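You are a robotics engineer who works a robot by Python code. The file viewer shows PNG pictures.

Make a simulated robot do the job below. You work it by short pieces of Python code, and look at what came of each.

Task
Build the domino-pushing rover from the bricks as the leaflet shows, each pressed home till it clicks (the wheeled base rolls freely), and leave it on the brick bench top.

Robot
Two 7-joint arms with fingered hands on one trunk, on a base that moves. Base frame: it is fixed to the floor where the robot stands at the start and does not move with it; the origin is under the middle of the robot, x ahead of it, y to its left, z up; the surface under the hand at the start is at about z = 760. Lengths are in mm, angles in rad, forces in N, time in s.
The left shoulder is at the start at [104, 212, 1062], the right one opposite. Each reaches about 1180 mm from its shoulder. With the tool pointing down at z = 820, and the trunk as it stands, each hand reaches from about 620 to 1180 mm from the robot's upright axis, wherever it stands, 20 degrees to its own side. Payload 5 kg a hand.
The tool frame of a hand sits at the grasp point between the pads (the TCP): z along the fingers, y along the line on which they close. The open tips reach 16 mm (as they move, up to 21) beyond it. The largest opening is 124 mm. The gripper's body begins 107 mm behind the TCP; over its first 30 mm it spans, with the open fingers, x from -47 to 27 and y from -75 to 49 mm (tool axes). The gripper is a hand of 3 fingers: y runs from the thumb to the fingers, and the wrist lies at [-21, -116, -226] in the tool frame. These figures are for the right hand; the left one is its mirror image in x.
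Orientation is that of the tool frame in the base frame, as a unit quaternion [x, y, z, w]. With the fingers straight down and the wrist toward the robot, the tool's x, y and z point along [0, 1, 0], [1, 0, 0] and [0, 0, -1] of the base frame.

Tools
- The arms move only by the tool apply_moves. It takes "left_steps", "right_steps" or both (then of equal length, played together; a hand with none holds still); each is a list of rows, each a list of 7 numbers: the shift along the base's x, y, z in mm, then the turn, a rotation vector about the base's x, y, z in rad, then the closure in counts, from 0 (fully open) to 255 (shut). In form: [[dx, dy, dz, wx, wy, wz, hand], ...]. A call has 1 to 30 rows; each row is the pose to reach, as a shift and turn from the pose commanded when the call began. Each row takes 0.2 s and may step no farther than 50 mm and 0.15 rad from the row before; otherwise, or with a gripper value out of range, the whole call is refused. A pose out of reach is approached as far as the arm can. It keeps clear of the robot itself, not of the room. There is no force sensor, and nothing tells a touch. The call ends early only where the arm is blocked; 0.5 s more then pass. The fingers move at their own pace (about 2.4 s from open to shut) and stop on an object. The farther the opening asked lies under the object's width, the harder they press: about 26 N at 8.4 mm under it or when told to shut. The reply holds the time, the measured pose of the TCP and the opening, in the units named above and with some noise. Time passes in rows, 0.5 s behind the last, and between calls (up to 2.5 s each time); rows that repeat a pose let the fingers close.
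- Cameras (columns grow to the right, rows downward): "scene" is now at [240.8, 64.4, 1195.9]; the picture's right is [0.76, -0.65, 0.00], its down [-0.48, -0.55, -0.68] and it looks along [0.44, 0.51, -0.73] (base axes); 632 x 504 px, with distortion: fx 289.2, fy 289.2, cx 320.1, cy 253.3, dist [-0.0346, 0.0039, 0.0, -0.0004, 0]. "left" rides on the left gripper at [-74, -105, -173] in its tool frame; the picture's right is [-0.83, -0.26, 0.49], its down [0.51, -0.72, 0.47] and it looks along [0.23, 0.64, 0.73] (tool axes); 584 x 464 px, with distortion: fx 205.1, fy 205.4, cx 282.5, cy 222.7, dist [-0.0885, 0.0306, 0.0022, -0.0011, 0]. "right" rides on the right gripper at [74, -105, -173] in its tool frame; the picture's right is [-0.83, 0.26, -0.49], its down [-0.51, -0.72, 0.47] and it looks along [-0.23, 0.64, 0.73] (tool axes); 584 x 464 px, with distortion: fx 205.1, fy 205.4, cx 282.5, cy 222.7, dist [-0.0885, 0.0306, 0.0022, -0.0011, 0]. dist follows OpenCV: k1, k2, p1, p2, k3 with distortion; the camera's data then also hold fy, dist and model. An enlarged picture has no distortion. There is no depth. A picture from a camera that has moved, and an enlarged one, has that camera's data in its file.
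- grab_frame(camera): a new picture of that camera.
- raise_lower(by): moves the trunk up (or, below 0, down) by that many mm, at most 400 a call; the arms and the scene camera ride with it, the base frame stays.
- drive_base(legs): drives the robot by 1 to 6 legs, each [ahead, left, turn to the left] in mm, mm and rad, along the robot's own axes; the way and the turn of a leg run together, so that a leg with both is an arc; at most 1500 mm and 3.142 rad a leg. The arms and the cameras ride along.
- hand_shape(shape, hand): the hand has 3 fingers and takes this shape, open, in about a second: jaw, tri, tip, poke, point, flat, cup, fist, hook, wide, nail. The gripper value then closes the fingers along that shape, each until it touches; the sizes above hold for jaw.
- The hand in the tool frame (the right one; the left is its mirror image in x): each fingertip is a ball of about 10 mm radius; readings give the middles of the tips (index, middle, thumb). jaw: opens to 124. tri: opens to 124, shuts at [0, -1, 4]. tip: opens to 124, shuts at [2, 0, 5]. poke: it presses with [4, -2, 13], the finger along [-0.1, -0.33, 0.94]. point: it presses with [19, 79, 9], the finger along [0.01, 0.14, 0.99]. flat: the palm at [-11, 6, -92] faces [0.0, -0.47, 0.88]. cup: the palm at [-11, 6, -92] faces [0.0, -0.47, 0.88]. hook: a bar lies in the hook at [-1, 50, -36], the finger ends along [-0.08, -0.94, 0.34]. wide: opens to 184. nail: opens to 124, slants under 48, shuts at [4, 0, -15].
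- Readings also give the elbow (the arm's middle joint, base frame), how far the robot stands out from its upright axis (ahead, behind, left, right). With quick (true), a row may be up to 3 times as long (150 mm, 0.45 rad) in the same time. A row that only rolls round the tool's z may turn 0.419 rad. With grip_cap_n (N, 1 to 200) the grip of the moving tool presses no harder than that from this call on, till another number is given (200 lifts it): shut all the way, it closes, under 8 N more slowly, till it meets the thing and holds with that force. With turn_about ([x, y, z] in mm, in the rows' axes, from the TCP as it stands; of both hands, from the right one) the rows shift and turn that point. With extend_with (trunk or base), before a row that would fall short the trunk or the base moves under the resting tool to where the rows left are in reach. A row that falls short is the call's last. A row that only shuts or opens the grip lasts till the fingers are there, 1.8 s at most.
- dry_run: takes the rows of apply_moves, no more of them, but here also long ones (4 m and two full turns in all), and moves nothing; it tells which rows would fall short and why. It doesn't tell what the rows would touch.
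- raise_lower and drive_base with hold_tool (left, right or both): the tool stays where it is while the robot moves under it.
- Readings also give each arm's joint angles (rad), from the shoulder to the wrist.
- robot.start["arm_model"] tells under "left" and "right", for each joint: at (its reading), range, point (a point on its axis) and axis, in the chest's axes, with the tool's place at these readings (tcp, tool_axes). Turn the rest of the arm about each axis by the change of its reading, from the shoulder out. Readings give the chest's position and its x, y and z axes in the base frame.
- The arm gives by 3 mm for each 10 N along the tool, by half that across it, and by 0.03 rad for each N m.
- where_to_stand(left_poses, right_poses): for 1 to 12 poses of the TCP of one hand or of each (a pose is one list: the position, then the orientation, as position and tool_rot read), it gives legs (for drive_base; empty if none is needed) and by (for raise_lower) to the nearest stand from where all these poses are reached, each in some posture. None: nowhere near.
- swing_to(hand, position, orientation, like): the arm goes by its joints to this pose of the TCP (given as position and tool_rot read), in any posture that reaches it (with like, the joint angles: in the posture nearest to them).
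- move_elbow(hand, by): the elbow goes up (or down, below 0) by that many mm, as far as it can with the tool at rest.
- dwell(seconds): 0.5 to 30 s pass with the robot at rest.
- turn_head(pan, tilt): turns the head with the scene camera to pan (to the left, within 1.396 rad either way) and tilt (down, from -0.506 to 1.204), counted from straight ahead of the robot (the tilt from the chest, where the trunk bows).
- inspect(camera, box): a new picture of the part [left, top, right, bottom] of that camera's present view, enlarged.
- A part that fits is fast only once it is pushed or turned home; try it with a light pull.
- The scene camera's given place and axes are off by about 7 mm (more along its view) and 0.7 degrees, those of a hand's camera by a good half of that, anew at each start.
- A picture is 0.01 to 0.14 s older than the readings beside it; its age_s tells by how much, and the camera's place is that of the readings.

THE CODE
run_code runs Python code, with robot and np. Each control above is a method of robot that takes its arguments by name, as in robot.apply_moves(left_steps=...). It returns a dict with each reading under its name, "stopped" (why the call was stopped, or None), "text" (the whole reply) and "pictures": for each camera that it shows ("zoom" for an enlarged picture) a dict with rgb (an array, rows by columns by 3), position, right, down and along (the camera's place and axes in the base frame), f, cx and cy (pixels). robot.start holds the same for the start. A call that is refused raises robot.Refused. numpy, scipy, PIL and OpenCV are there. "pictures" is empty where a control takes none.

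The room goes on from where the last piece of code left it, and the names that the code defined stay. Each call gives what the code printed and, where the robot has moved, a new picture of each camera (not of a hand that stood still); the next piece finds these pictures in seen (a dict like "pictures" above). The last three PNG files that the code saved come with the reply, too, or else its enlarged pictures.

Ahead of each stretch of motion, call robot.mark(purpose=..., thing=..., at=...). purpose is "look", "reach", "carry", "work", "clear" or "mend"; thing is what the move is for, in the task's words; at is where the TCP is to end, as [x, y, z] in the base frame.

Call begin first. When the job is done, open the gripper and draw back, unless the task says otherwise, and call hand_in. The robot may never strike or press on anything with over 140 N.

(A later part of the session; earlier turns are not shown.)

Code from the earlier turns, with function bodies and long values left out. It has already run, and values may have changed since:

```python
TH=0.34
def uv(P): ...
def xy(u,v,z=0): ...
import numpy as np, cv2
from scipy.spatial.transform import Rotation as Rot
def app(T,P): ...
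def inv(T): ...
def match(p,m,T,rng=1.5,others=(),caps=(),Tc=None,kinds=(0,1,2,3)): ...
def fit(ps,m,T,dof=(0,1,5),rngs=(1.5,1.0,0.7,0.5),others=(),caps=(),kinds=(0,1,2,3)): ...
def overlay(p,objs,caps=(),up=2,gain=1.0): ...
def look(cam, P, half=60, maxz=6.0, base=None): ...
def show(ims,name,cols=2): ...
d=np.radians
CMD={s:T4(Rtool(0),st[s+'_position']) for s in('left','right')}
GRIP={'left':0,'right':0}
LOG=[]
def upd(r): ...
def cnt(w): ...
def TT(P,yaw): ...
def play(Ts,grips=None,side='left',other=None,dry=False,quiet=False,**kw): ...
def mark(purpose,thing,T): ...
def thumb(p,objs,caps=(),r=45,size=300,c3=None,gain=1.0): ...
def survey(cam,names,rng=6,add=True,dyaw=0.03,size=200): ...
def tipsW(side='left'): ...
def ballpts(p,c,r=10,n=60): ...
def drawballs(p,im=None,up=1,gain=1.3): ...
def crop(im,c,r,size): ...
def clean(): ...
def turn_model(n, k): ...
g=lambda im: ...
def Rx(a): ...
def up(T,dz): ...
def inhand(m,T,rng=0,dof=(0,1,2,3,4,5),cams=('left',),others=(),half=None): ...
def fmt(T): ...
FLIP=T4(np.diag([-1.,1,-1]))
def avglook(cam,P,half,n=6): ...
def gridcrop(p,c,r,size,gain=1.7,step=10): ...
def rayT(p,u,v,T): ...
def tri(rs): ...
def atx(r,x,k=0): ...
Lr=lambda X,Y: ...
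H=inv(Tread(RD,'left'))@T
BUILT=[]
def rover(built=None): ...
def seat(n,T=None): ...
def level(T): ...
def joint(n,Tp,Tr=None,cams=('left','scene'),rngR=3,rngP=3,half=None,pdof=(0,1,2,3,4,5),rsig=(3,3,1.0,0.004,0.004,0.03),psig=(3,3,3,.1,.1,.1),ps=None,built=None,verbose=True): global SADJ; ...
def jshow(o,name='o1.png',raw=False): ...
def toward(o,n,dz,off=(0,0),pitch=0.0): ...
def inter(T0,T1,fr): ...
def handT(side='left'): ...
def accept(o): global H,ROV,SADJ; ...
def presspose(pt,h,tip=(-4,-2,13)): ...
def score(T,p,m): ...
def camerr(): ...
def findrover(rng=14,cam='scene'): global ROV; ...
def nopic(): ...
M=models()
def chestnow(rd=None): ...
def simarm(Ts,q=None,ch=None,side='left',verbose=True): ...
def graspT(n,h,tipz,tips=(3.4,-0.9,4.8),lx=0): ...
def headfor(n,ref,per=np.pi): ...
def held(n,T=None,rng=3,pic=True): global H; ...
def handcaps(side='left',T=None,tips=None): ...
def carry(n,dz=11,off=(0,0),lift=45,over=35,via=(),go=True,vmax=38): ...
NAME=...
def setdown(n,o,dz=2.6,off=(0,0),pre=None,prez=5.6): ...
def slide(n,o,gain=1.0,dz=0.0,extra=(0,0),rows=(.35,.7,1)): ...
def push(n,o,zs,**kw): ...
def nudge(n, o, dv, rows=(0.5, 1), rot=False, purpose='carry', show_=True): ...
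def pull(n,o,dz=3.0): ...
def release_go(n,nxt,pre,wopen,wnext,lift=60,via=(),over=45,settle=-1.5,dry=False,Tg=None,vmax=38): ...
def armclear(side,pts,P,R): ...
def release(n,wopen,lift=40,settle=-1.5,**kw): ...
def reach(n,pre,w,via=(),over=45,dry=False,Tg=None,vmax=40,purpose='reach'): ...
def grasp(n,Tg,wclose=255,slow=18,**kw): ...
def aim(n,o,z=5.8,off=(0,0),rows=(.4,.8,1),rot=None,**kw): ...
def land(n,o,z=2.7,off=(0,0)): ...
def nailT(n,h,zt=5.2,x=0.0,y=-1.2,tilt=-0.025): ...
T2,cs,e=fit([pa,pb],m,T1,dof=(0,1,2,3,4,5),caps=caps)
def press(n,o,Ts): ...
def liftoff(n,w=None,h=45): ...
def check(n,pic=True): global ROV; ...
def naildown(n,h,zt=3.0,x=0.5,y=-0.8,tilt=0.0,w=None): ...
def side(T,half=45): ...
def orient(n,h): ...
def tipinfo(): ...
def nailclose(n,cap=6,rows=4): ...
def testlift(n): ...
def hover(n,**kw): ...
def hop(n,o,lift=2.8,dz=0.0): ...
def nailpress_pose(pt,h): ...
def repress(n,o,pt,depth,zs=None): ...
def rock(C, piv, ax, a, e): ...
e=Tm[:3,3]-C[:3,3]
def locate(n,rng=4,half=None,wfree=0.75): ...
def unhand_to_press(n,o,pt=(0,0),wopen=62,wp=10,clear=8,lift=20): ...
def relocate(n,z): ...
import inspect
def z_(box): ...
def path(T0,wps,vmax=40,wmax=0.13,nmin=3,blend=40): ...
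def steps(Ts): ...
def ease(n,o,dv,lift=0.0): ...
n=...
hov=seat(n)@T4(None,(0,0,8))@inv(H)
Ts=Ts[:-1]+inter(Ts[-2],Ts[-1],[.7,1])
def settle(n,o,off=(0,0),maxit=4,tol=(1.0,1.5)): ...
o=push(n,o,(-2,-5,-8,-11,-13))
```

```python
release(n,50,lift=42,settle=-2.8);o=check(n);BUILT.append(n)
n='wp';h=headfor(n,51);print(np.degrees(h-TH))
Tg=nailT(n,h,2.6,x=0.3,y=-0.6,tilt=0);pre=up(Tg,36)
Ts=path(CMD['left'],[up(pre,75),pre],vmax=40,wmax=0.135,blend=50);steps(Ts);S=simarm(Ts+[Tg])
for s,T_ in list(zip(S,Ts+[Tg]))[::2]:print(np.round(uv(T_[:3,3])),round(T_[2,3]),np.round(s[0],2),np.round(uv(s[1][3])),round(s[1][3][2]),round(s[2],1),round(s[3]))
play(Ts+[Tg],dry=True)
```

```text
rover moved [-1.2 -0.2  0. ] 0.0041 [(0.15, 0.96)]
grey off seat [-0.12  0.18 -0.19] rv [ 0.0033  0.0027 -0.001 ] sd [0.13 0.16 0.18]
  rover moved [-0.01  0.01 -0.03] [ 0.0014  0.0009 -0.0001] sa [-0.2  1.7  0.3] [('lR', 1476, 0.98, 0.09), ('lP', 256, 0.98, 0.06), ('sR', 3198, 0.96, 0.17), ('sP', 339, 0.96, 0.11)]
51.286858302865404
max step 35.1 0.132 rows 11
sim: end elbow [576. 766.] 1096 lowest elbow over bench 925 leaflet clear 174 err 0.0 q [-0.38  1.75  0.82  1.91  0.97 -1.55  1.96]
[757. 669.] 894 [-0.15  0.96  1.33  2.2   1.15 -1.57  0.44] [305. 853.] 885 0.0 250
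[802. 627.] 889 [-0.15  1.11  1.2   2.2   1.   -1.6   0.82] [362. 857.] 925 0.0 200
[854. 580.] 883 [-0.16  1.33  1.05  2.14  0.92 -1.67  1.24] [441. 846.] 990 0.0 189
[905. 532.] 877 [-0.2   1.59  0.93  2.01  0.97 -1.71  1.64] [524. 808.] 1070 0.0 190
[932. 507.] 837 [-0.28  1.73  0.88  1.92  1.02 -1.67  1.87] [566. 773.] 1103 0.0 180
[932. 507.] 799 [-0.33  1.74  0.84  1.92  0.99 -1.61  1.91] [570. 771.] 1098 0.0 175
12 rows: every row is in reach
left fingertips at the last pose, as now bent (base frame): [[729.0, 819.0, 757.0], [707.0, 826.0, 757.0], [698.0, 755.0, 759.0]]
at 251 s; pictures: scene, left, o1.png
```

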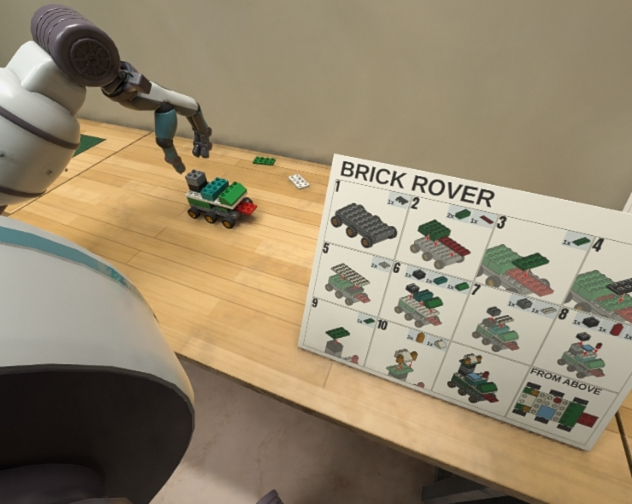

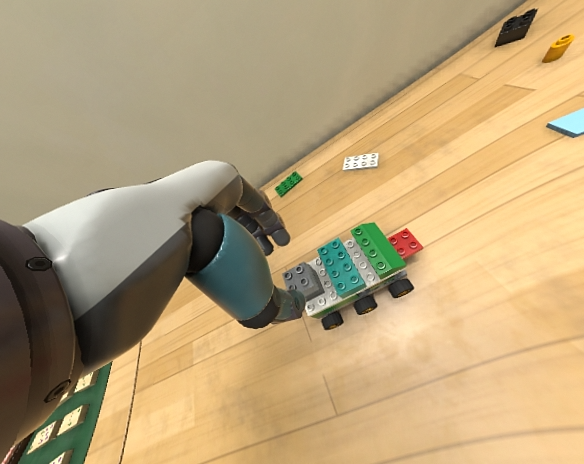

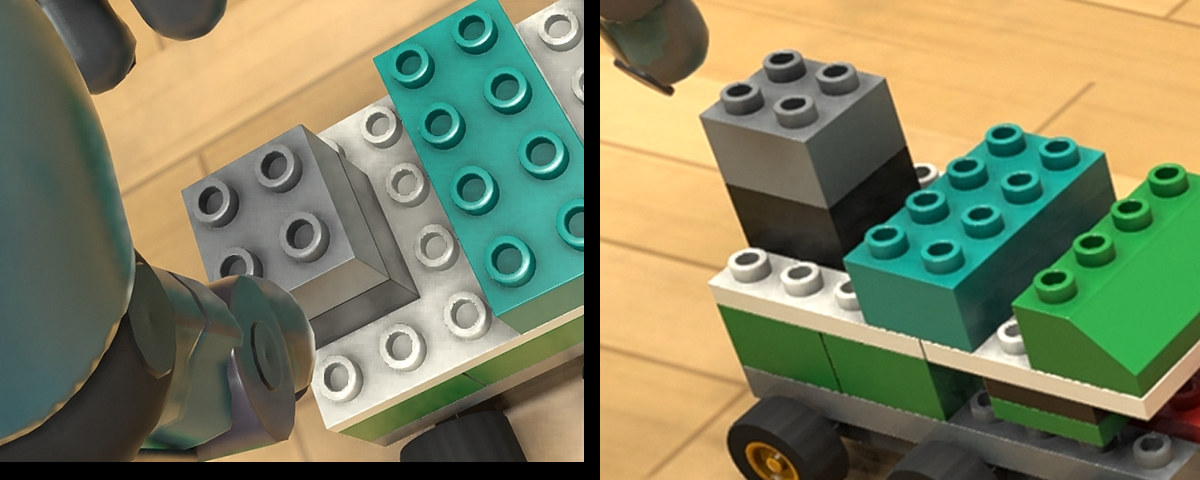

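```python
orient(n,h);mark('reach',NAME[n],Tg)
r=robot.hand_shape(shape='nail',hand='left');upd(r);GRIP['left']=0
play(Ts,cnt(58));locate(n)
```

```text
left t 255.0 pos [709.7, 787.8, 797.8] uv [932. 506.] err [-0.3 -1.  -0.8] [0.001 0.008 0.   ] w 57.5 tips [[-1.7, 37.8, -6.3], [12.7, -4.0, -56.4], [-1.4, -40.3, -7.6]] elb [572. 769.] 1099.1 q [-0.339, 1.744, 0.841, 1.918, 0.998, -1.611, 1.916]  
wp shift [-0.6 -3.1] 0.003 [(0.09, 0.93)] free z 0.1
at 255 s; pictures: scene, left, o1.png
```

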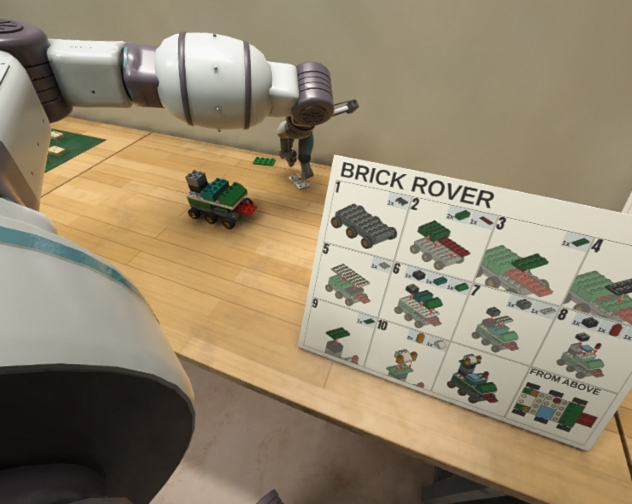

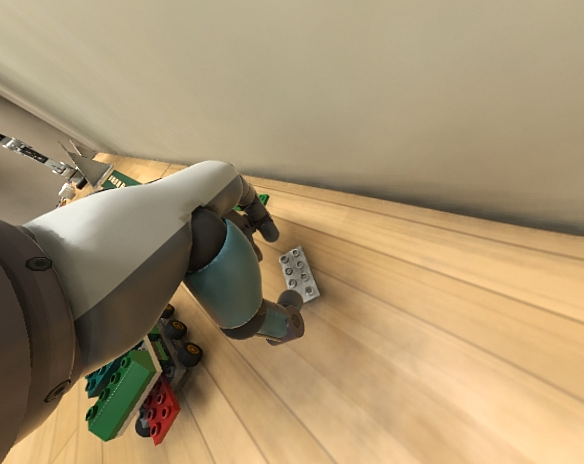

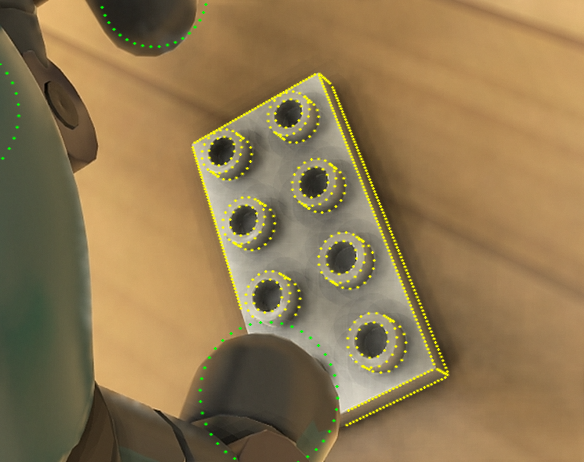

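```python
h=headfor(n,51);T=naildown(n,h,zt=2.6,x=0.3,y=-0.6);side(T)
```

```text
left t 256.8 pos [709.1, 785.4, 765.0] uv [930. 504.] err [-0.3 -0.3  2.4] [ 0.003  0.004 -0.003] w 57.6 tips [[-1.7, 37.8, -6.3], [12.7, -4.0, -56.4], [-1.4, -40.3, -7.6]] elb [576. 764.] 1098.1 q [-0.379, 1.759, 0.806, 1.913, 0.976, -1.555, 1.963]  
cam-based err [-1.27  0.97  2.23]
wp world [708.8  785.4  760.58] rv [-0.0072  0.0201 -0.3351] in hand [-1.09 -0.97  4.24] rv [ 0.0092  0.0124 -0.0035] [(0.09, 0.9)]
index, thumb: height over bench [10.9, 11.5] y [38.7, -39.4]
at 257 s; pictures: scene, left, o1.png
```

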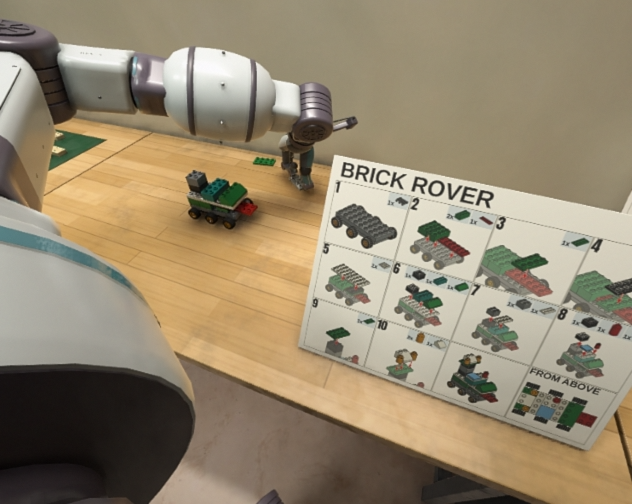

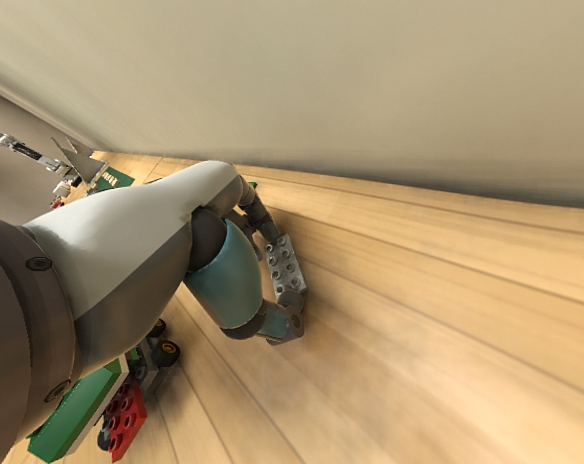

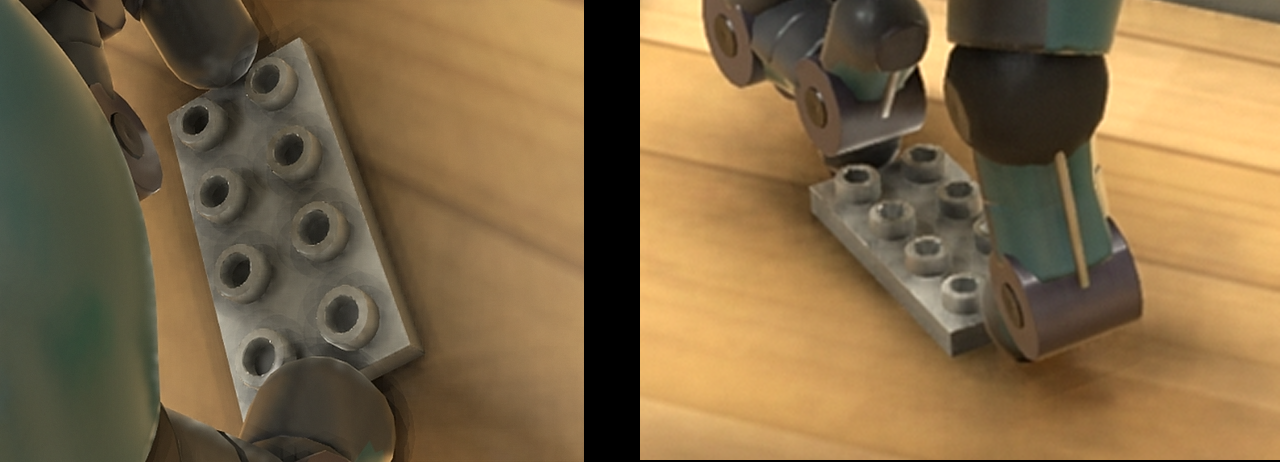

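```python
T=nailclose(n);T=testlift(n);side(T)
```

```text
left t 258.1 pos [709.8, 785.6, 764.7] uv [931. 504.] err [ 0.4 -0.1  2.1] [ 0.003  0.004 -0.003] w 55.7 tips [[-1.8, 38.0, -6.9], [12.8, -4.2, -64.6], [-2.5, -35.9, -12.3]] elb [576. 764.] 1098.1 q [-0.379, 1.759, 0.805, 1.913, 0.974, -1.555, 1.965]  
wp world [709.79 786.88 760.34] rv [-0.0038  0.0217 -0.34  ] in hand [-0.99 -0.25  3.92] rv [0.0085 0.0147 0.0017] [(0.1, 0.93)]
index, thumb on part [[0.6, 38.2, 11.2], [1.3, -35.8, 15.9]]
left t 259.4 pos [707.0, 786.3, 777.9] uv [929. 506.] err [-2.4  0.6 -0.7] [-0.003  0.009 -0.003] w 55.4 tips [[-2.0, 36.5, -7.5], [12.3, -3.3, -70.9], [-2.5, -35.9, -12.3]] elb [574. 767.] 1101.5 q [-0.354, 1.751, 0.813, 1.918, 0.988, -1.578, 1.946]  
wp world [707.05 786.75 773.6 ] rv [-0.0529  0.0918 -0.3409] in hand [-0.74 -0.32  5.28] rv [0.0639 0.0743 0.0056] [(0.08, 0.94)]
index, thumb on part [[0.0, 35.9, 15.2], [0.7, -36.6, 15.4]]
at 259 s; pictures: scene, left, o1.png
```

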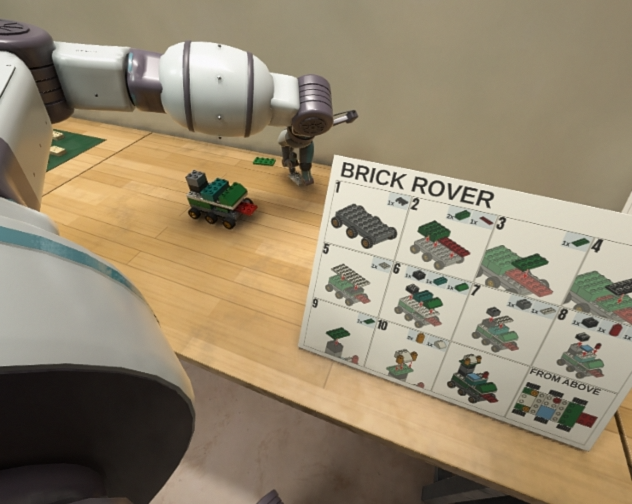

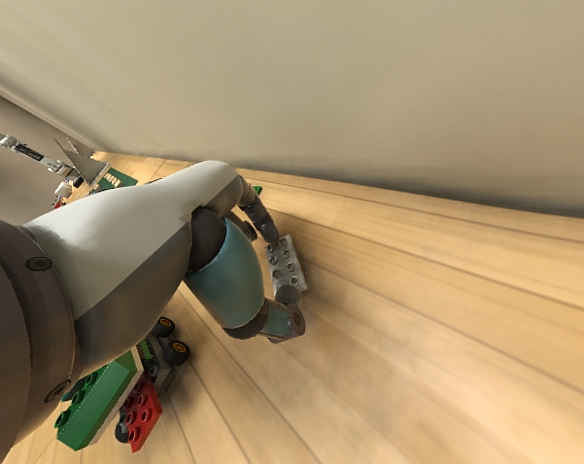

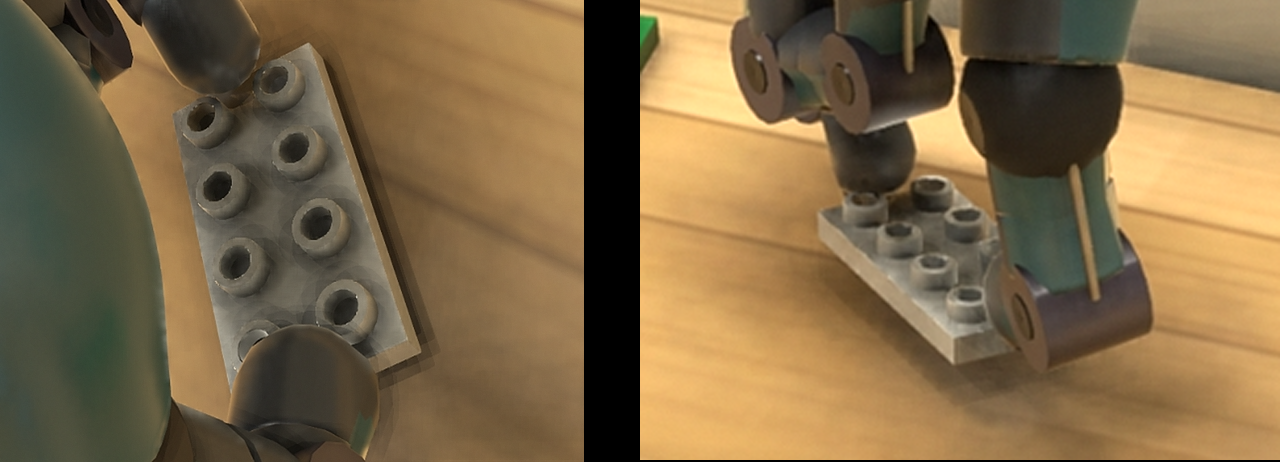

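```python
o=hover(n,lift=85,over=26,dz=9,vmax=27);jshow(o);tipinfo()
```

```text
sim: end elbow [263. 844.] 858 lowest elbow over bench 903 leaflet clear 164 err 0.0 q [-0.17  0.86  1.25  2.29  1.1  -1.42  0.49]
left t 262.9 pos [490.6, 845.6, 848.1] uv [745. 634.] err [-0.4 -1.  -2.7] [-0.001  0.005  0.001] w 55.4 tips [[-2.0, 36.5, -7.5], [11.9, -2.8, -71.2], [-2.5, -35.9, -12.3]] elb [262. 850.] 861.9 q [-0.192, 0.871, 1.26, 2.292, 1.11, -1.412, 0.508]  
wp off seat [-1.91 -0.18  6.72] rv [-0.0014  0.0184  0.0049] sd [0.08 0.13 0.15]
  rover moved [1.91 0.57 0.94] [ 0.001  -0.0009 -0.0019] sa [1.1 0.3 1.1] [('lR', 1235, 0.98, 0.09), ('lP', 467, 0.98, 0.06), ('sR', 2712, 0.96, 0.16), ('sP', 501, 0.98, 0.12)]
in hand [-0.41  0.29  6.4 ] rv [0.0567 0.0898 0.006 ]
index, thumb on part [[0.0, 35.4, 16.0], [0.7, -37.2, 16.7]]
at 263 s; pictures: scene, left, o1.png
```

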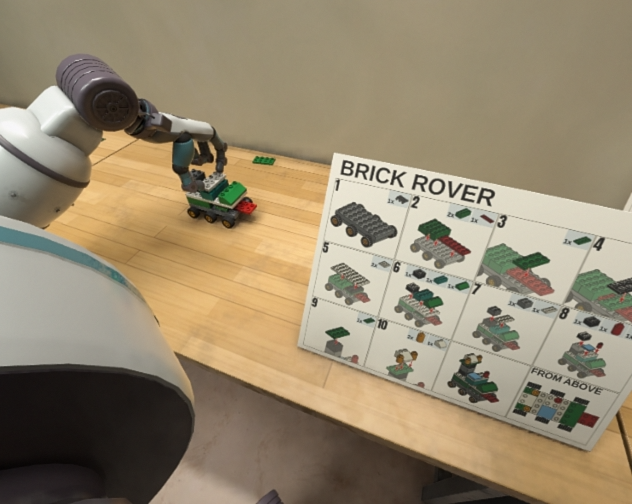

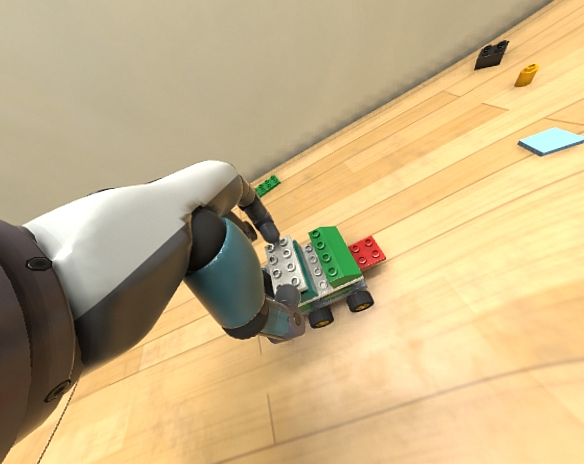

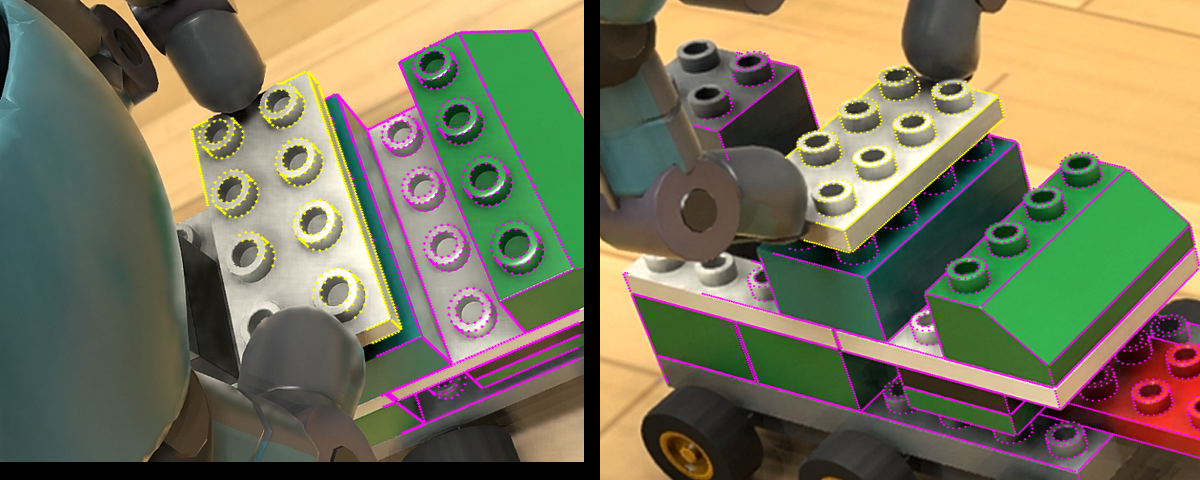

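```python
o=settle(n,o)
```

```text
left t 263.8 pos [491.6, 844.7, 849.4] uv [745. 632.] err [-0.2 -0.2 -0.6] [0.004 0.002 0.   ] w 55.4 tips [[-2.0, 36.5, -7.5], [11.9, -2.8, -71.2], [-2.5, -35.9, -12.3]] elb [260. 844.] 860.8 q [-0.187, 0.864, 1.26, 2.29, 1.122, -1.401, 0.497]  
wp off seat [-0.01 -0.01  6.97] rv [ 0.0033  0.0023 -0.0047] sd [0.08 0.13 0.15]
  rover moved [-1.15 -0.69 -1.23] [ 0.0012 -0.0001  0.0013] sa [-0.2  0.6  0.2] [('lR', 1234, 0.98, 0.11), ('lP', 453, 0.97, 0.05), ('sR', 2734, 0.96, 0.16), ('sP', 511, 0.98, 0.14)]
{'cmd': array([ 1.91,  0.18, -0.82]), 'act': array([1.9 , 0.17, 0.24]), 'dread': array([-0.67,  0.44,  2.14]), 'rot': True}
left t 264.6 pos [492.8, 843.6, 846.1] uv [746. 631.] err [ 1.  -1.3  0.4] [0.004 0.002 0.   ] w 54.9 tips [[-2.7, 36.5, -8.2], [11.9, -2.8, -71.2], [-2.5, -35.9, -12.3]] elb [257. 845.] 858.4 q [-0.187, 0.862, 1.253, 2.288, 1.117, -1.396, 0.497]  
wp off seat [0.12 0.08 3.57] rv [0.0087 0.0008 0.0001] sd [0.08 0.13 0.14]
  rover moved [0.65 0.06 0.71] [ 0.0013 -0.0004 -0.0026] sa [0.3 0.1 0.6] [('lR', 1167, 0.98, 0.09), ('lP', 438, 0.98, 0.06), ('sR', 2636, 0.96, 0.15), ('sP', 505, 0.97, 0.12)]
{'cmd': array([ 0.01,  0.01, -4.27]), 'act': array([ 0.13,  0.09, -3.39]), 'land': True}
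at 265 s; pictures: scene, left, o1.png
```

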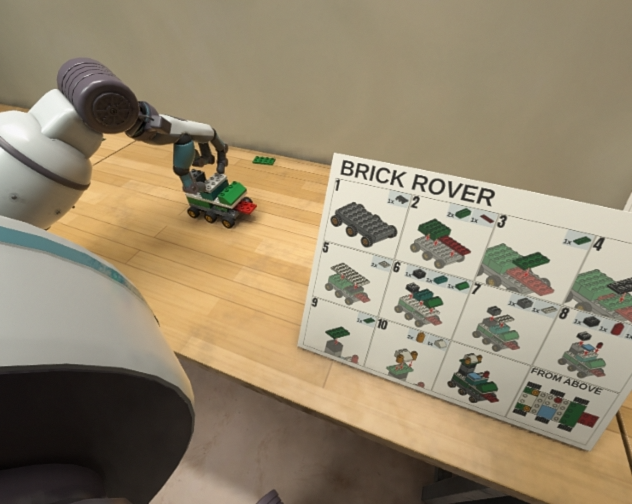

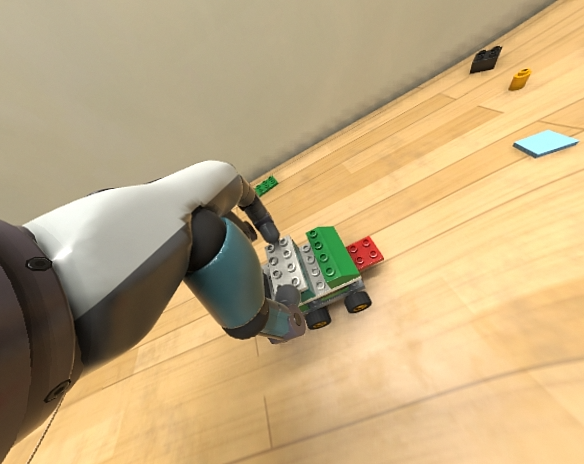

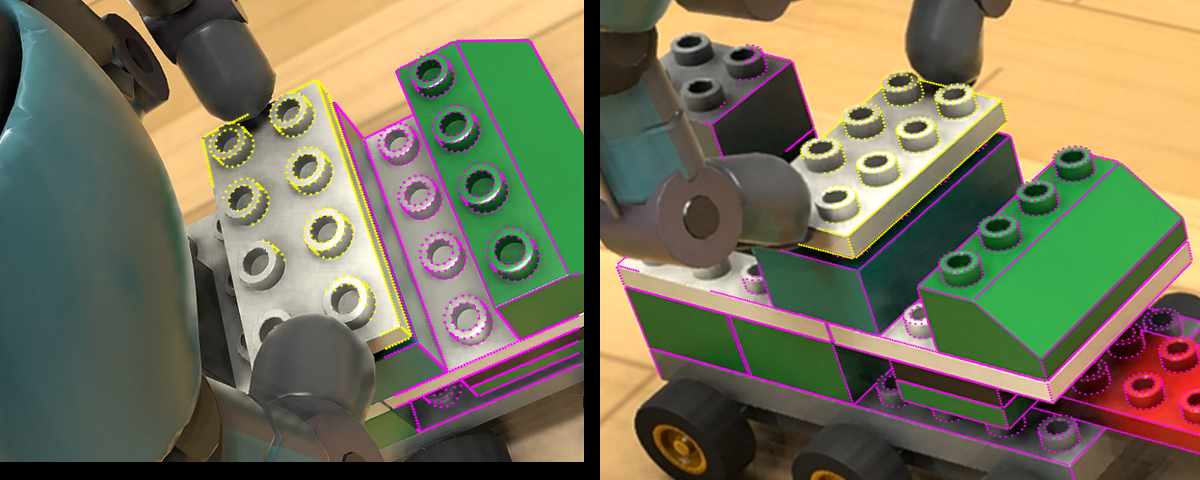

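```python
Tp0,o=unhand_to_press(n,o,pt=(-1,-1));jshow(o,raw=True);print('tips on seat',np.round(app(inv(seat(n)),tipsW()),1).tolist(), np.round(Tp0[:3,3]-CMD['left'][:3,3],1))
```

```text
left t 266.7 pos [489.4, 849.1, 851.3] uv [745. 637.] err [-0.5 -0.  -2.4] [0.003 0.    0.003] w 17.0 tips [[-6.0, 15.5, -14.7], [12.9, -4.7, -56.6], [-3.2, -20.4, -17.3]] elb [282. 855.] 883.2 q [-0.218, 0.927, 1.269, 2.285, 1.098, -1.484, 0.508]  
rover moved [-0.1  0.   0. ] 0.0007 [(0.16, 0.96)]
wp off seat [0.13 0.06 3.59] rv [ 0.0103  0.0031 -0.0016] sd [0.08 0.12 0.14]
  rover moved [-0.74 -0.56  0.08] [ 0.0006  0.0002 -0.0004] sa [-0.3  0.7  0.7] [('lR', 1397, 0.98, 0.09), ('lP', 404, 0.97, 0.04), ('sR', 2772, 0.96, 0.15), ('sP', 521, 0.96, 0.12)]
tips on seat [[1.4, 15.3, 28.9], [-17.3, -4.9, 70.8], [-1.3, -20.6, 31.5]] [-0.8  0.7 -7.9]
at 267 s; pictures: scene, left, o1.png
```

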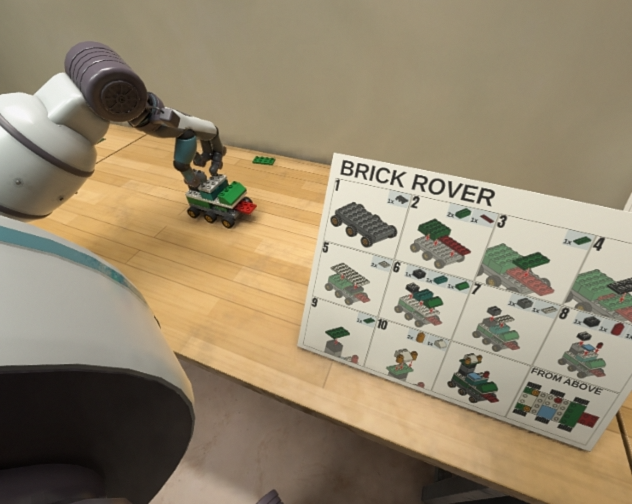

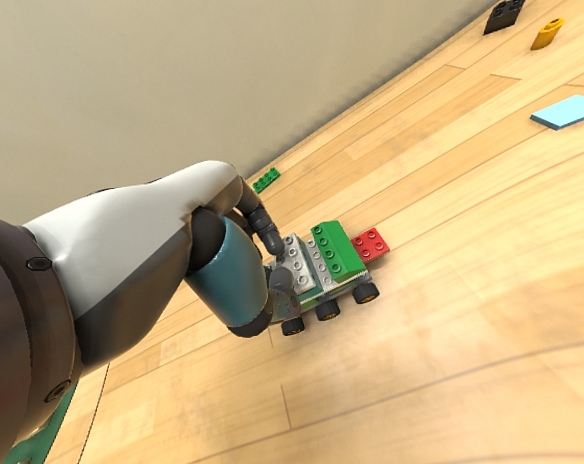

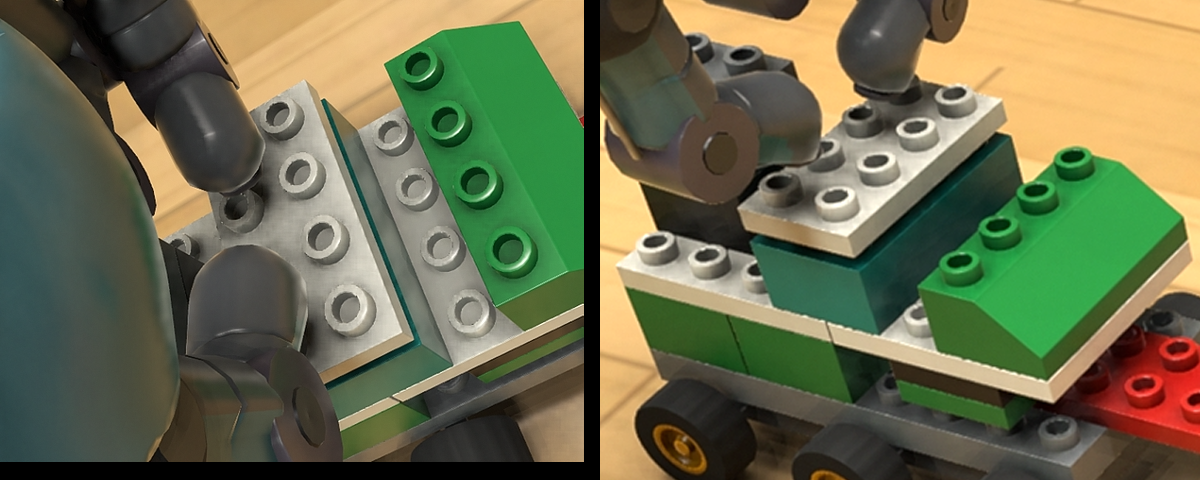

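```python
Tp0=Tp0@Rx(-0.05);o=press(n,o,[up(Tp0,z) for z in(4,0,-5,-10,-15,-19,-22)])
```

```text
left t 268.8 pos [489.8, 848.2, 836.7] uv [745. 636.] err [ 0.6 -1.6 12.9] [ 0.005 -0.009  0.004] w 13.9 tips [[-6.0, 14.3, -17.3], [12.5, -4.5, -62.1], [-3.0, -11.0, -20.8]] elb [258. 850.] 870.7 q [-0.222, 0.874, 1.229, 2.307, 1.033, -1.396, 0.499]  
wp off seat [-1.74 -0.22  0.26] rv [ 0.0058 -0.002   0.0008] sd [0.1  0.2  0.24]
  rover moved [ 3.18 -0.03 -0.32] [ 0.0015 -0.0005  0.0004] sa [ 0.  -1.   0.3] [('lR', 1303, 0.97, 0.08), ('lP', 205, 0.65, 0.07), ('sR', 2691, 0.96, 0.17), ('sP', 225, 0.58, 0.3)]
cam-based err [-0.7  -1.74 13.82]
tips on seat [[-0.8, 13.2, 18.1], [-19.1, -8.3, 61.7], [-3.7, -12.3, 20.0]]
at 269 s; pictures: scene, left, o1.png
```

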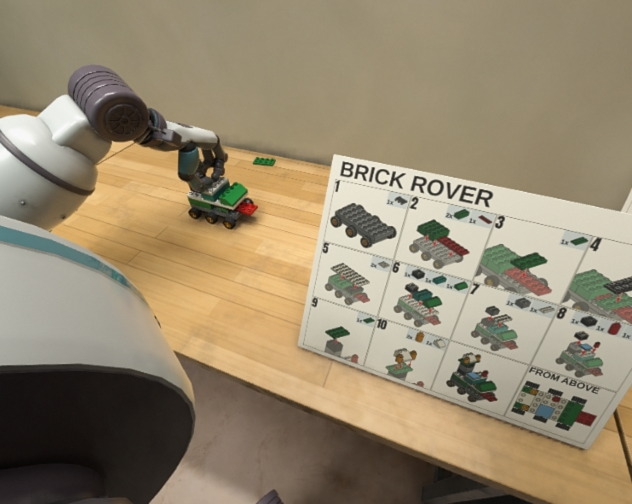

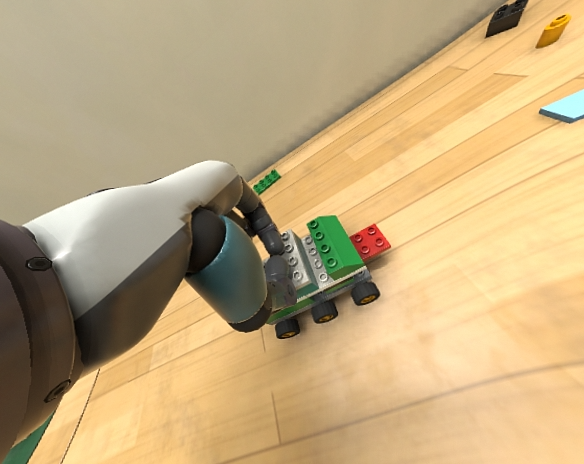

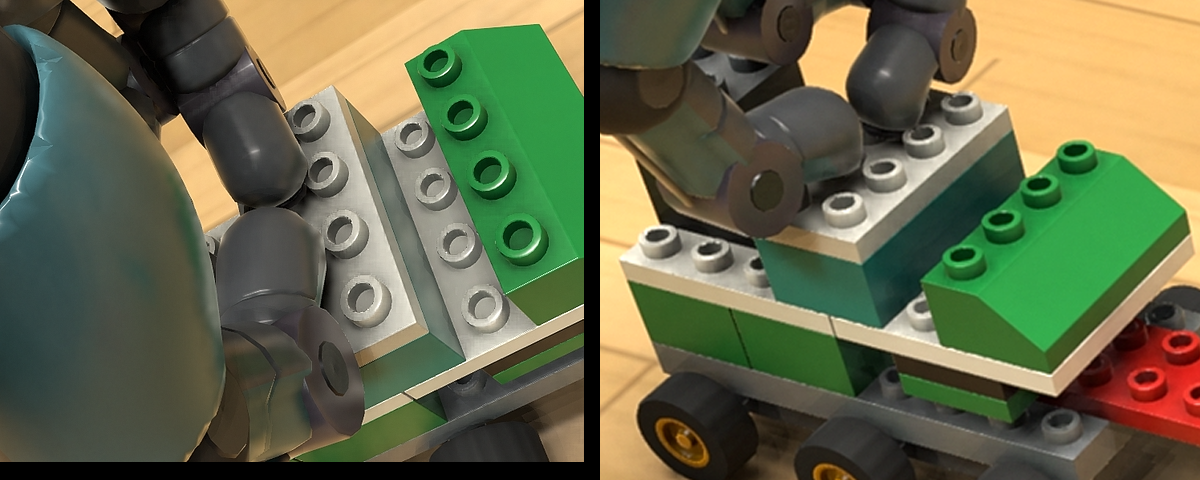

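```python
liftoff(n,33,h=50);o=check(n)
for l in LOG:
    if 18<l['left_width']<42 and l['left_fingertips'][0][2]<-3:print(l['t'],l['left_position'],l['left_width'],l['left_fingertips'])
```

```text
rover moved [-1.9 -0.   0. ] 0.0 [(0.16, 0.97)]
wp off seat [-0.08  0.   -0.08] rv [0.0021 0.0098 0.0022] sd [0.08 0.09 0.12]
  rover moved [ 0.    0.   -0.01] [ 0.0003 -0.0019 -0.0001] sa [ 0.9 -0.6  0.3] [('lR', 1528, 0.98, 0.07), ('lP', 550, 0.98, 0.06), ('sR', 3048, 0.97, 0.16), ('sP', 598, 1.0, 0.13)]
11.6 [264.1, 674.8, 790.9] 41.9 [[-2.7, 30.4, -14.8], [13.5, -3.8, -55.7], [-3.1, -31.1, -15.2]]
13.1 [266.1, 666.4, 756.6] 33.4 [[-4.3, 25.5, -15.7], [13.6, -4.3, -56.6], [-2.9, -27.2, -16.6]]
14.6 [265.2, 666.5, 759.8] 24.9 [[-4.7, 21.5, -13.6], [13.1, -4.8, -62.7], [-2.9, -24.1, -17.2]]
15.9 [263.7, 667.3, 784.4] 24.8 [[-4.7, 21.5, -13.6], [13.2, -3.0, -71.3], [-2.9, -23.9, -16.6]]
18.9 [505.0, 789.9, 805.8] 24.8 [[-4.7, 21.5, -13.6], [13.2, -3.0, -71.3], [-2.9, -23.9, -16.6]]
20.0 [506.6, 792.7, 799.6] 24.8 [[-4.7, 21.5, -13.6], [13.2, -3.0, -71.3], [-2.9, -23.9, -16.6]]
20.8 [507.1, 788.4, 795.9] 24.7 [[-4.7, 21.5, -13.6], [13.2, -3.0, -71.3], [-3.8, -23.9, -15.8]]
21.8 [503.7, 789.5, 795.8] 24.7 [[-4.7, 21.5, -13.6], [13.2, -3.0, -71.3], [-3.8, -23.9, -15.8]]
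22.6 [504.5, 790.4, 791.9] 24.7 [[-5.0, 20.8, -15.1], [13.2, -3.0, -71.3], [-4.6, -24.6, -15.7]]
24.3 [500.6, 801.1, 835.9] 38.1 [[-3.6, 29.1, -15.4], [13.0, -4.7, -57.3], [-3.3, -30.2, -16.6]]
98.6 [366.3, 943.1, 765.1] 23.6 [[-5.3, 21.6, -13.2], [13.3, -5.1, -56.2], [-2.3, -21.1, -16.3]]
153.9 [484.7, 872.5, 823.8] 21.4 [[-6.6, 12.4, -18.7], [12.4, -5.2, -60.3], [-3.8, -16.4, -19.8]]
180.5 [503.7, 814.2, 826.9] 18.3 [[-6.5, 15.4, -14.7], [13.0, -4.3, -57.6], [-3.0, -20.0, -17.3]]
270.5 [488.7, 849.1, 885.1] 33.5 [[-4.7, 27.4, -15.4], [12.9, -3.4, -57.0], [-2.9, -26.9, -17.2]]
at 271 s; pictures: scene, left, o1.png
```

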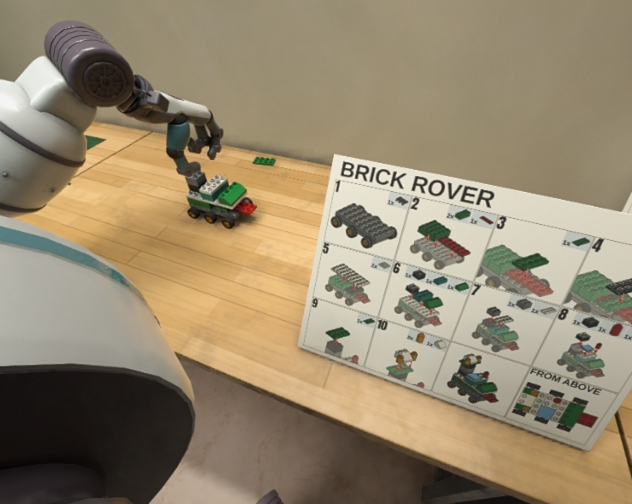

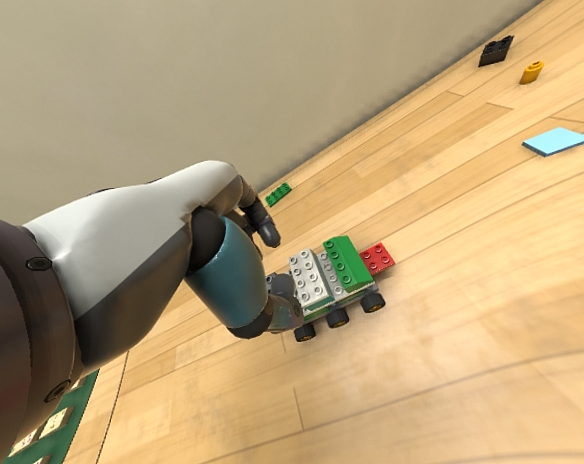

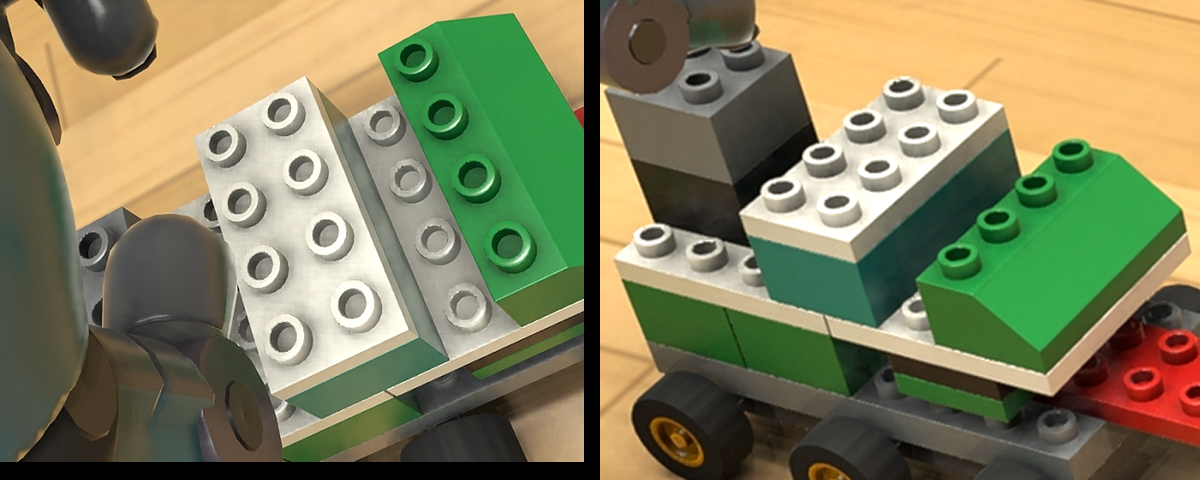

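```python
BUILT.append(n)
n='tile';h=headfor(n,-101,np.pi/2);print(np.degrees(h-TH))
Tg=nailT(n,h,-2.3,x=-3.8,y=-0.8,tilt=0);pre=up(Tg,36)
via=TT(xy(795,420,880),d(-80)+TH)
Ts=path(CMD['left'],[via,up(pre,45),pre],vmax=40,wmax=0.135,blend=45);steps(Ts);S=simarm(Ts+[Tg])
for s,T_ in list(zip(S,Ts+[Tg]))[::2]:print(np.round(uv(T_[:3,3])),round(T_[2,3]),np.round(s[0],2),np.round(uv(s[1][3])),round(s[1][3][2]),round(s[2],1),round(s[3]))
play(Ts+[Tg],dry=True);nopic()
```

```text
-100.58778186302696
max step 39.3 0.133 rows 17
sim: end elbow [592. 750.] 1109 lowest elbow over bench 912 leaflet clear 103 err 0.0 q [-0.37  1.8   0.78  1.95  2.13 -0.84 -0.98]
[746. 632.] 887 [-0.2   0.93  1.32  2.3   1.14 -1.49  0.47] [289. 854.] 885 0.0 217
[754. 595.] 885 [-0.19  0.98  1.28  2.27  1.26 -1.43  0.31] [309. 856.] 895 0.0 208
[764. 553.] 884 [-0.17  1.06  1.22  2.23  1.4  -1.36  0.11] [340. 857.] 912 0.0 200
[774. 511.] 883 [-0.15  1.15  1.15  2.17  1.55 -1.31 -0.1 ] [378. 856.] 935 0.0 192
[784. 469.] 882 [-0.14  1.27  1.06  2.1   1.7  -1.27 -0.32] [421. 850.] 968 0.0 176
[792. 424.] 879 [-0.13  1.41  0.97  2.03  1.87 -1.22 -0.54] [469. 837.] 1012 0.0 156
[792. 357.] 860 [-0.17  1.59  0.87  2.    2.01 -1.1  -0.72] [524. 808.] 1068 0.0 132
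[789. 291.] 830 [-0.26  1.77  0.82  1.97  2.14 -0.97 -0.89] [579. 762.] 1116 0.0 103
[788. 289.] 794 [-0.32  1.79  0.8   1.96  2.14 -0.9  -0.94] [586. 756.] 1113 0.0 112
18 rows: every row is in reach
left fingertips at the last pose, as now bent (base frame): [[647.0, 508.0, 772.0], [659.0, 541.0, 814.0], [639.0, 561.0, 774.0]]
at 271 s; pictures: scene, o1.png
```

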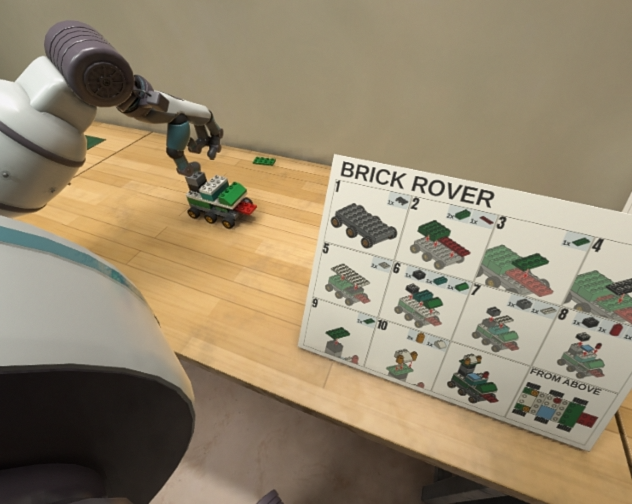

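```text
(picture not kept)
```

```python
orient(n,h);mark('reach',NAME[n],Tg);play(Ts,cnt(35));locate(n)
```

```text
left t 274.4 pos [646.7, 534.9, 794.5] uv [788. 289.] err [-0.4 -0.3  0.8] [ 0.002 -0.004 -0.003] w 35.2 tips [[-3.8, 28.4, -14.8], [12.9, -3.4, -57.0], [-1.8, -27.7, -17.3]] elb [583. 754.] 1115.6 q [-0.3, 1.796, 0.78, 1.958, 2.14, -0.897, -0.941]  
tile shift [ 0.1 -0.5] -0.002 [(0.05, 1.0)] free z 2.5
at 274 s; pictures: scene, left, o1.png
```

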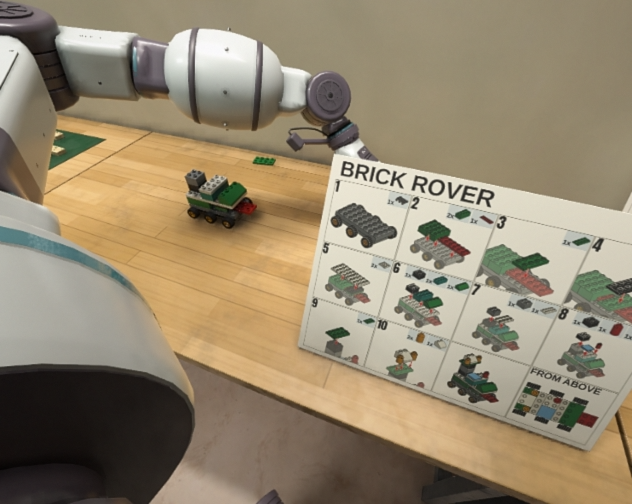

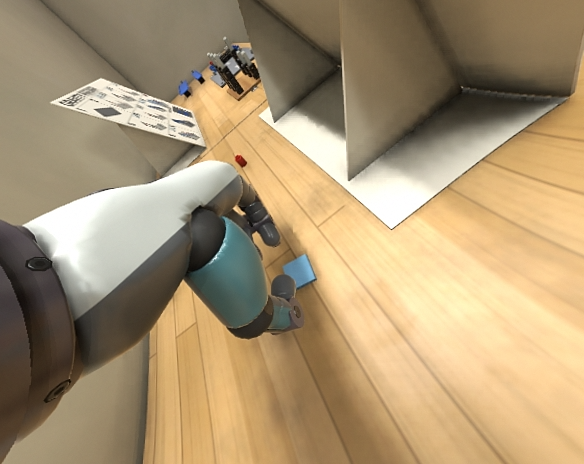

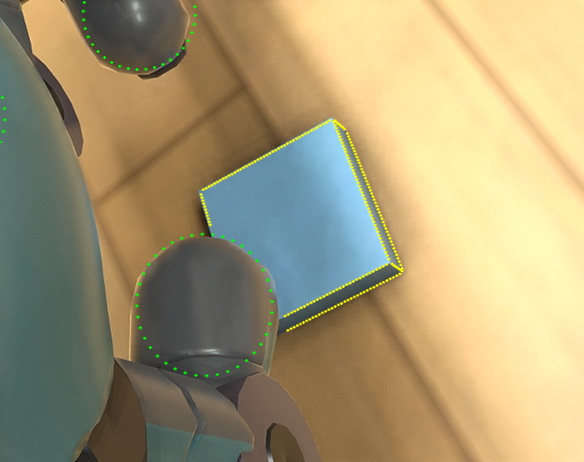

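```python
h=headfor(n,-101,np.pi/2);T=naildown(n,h,zt=-2.3,x=-3.8,y=-0.8)
a=look('left',T[:3,3],45);show([a['rgb'],drawballs(a,overlay(a,[(M[n],T)],handcaps(),up=1))],'o1.png')
```

```text
left t 276.0 pos [647.0, 533.7, 758.1] uv [788. 287.] err [-0.2 -1.   0.4] [ 0.002 -0.004 -0.001] w 35.2 tips [[-3.8, 28.4, -14.8], [12.9, -3.4, -57.0], [-1.8, -27.7, -17.3]] elb [595. 748.] 1108.9 q [-0.403, 1.806, 0.803, 1.946, 2.126, -0.834, -0.976]  
cam-based err [ 1.95 -0.51 -0.37]
tile world [644.97 534.28 758.06] rv [ 0.0145 -0.0296 -2.9912] in hand [-4.1  -0.74 -0.76] rv [-0.0215  0.0008  0.0038] [(0.03, 1.0)]
index, thumb: height over bench [13.4, 17.1] y [29.4, -26.6]
at 276 s; pictures: scene, left, o1.png
```

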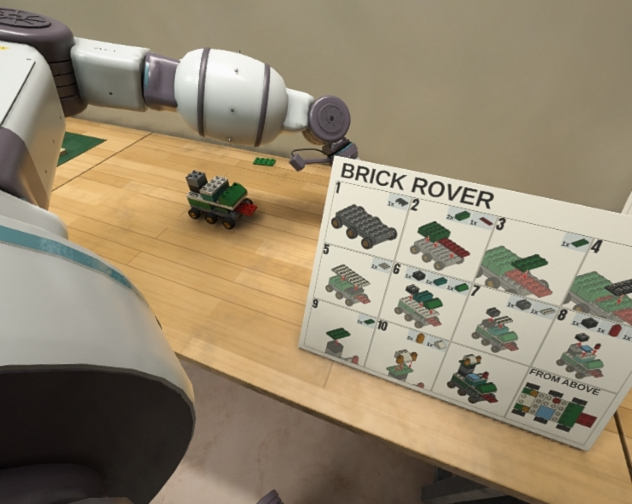

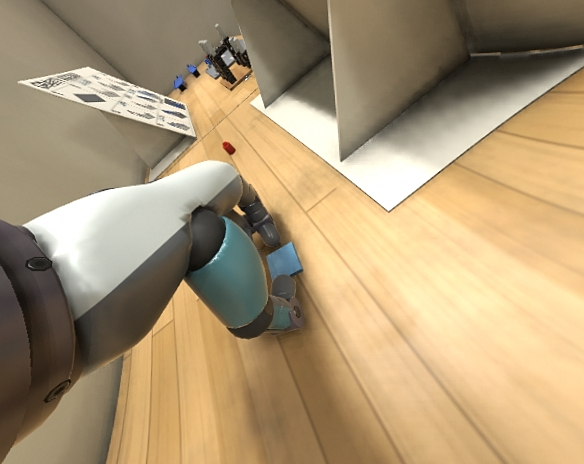

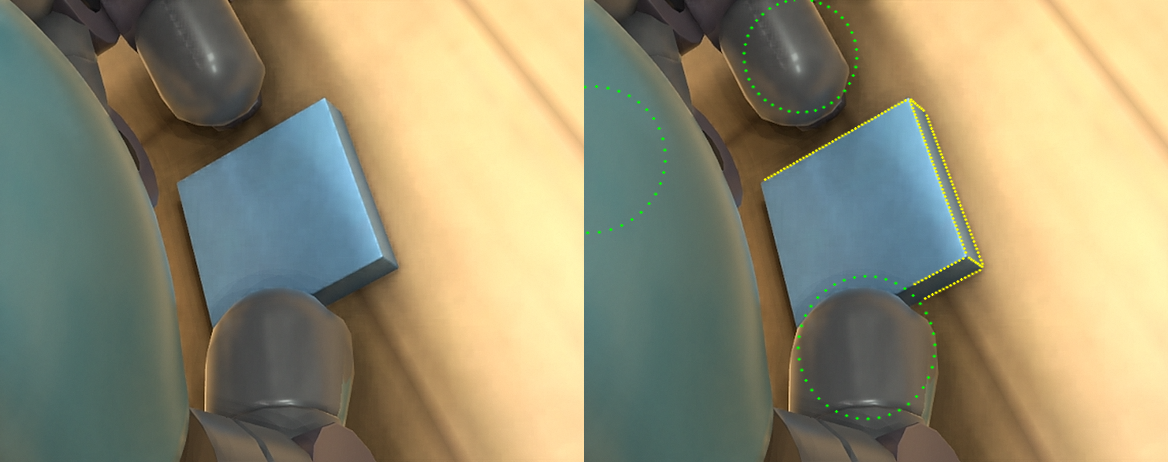

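```python
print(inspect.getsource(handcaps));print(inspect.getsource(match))
T2,cs,e=fit([a],M[n],T,caps=[]);print(fmt(T2),fmt(inv(handT())@T2@FLIP),e)
show([drawballs(a,overlay(a,[(M[n],T2)],[],up=1))],'o1.png')
```

```text
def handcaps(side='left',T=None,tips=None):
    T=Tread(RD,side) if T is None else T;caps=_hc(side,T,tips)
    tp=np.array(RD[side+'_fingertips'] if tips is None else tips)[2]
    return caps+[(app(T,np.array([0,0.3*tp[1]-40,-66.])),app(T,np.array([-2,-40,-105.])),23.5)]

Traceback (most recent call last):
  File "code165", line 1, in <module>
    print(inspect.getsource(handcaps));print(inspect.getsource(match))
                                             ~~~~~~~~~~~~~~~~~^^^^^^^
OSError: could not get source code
at 276 s; pictures: none, as the robot has not moved
```

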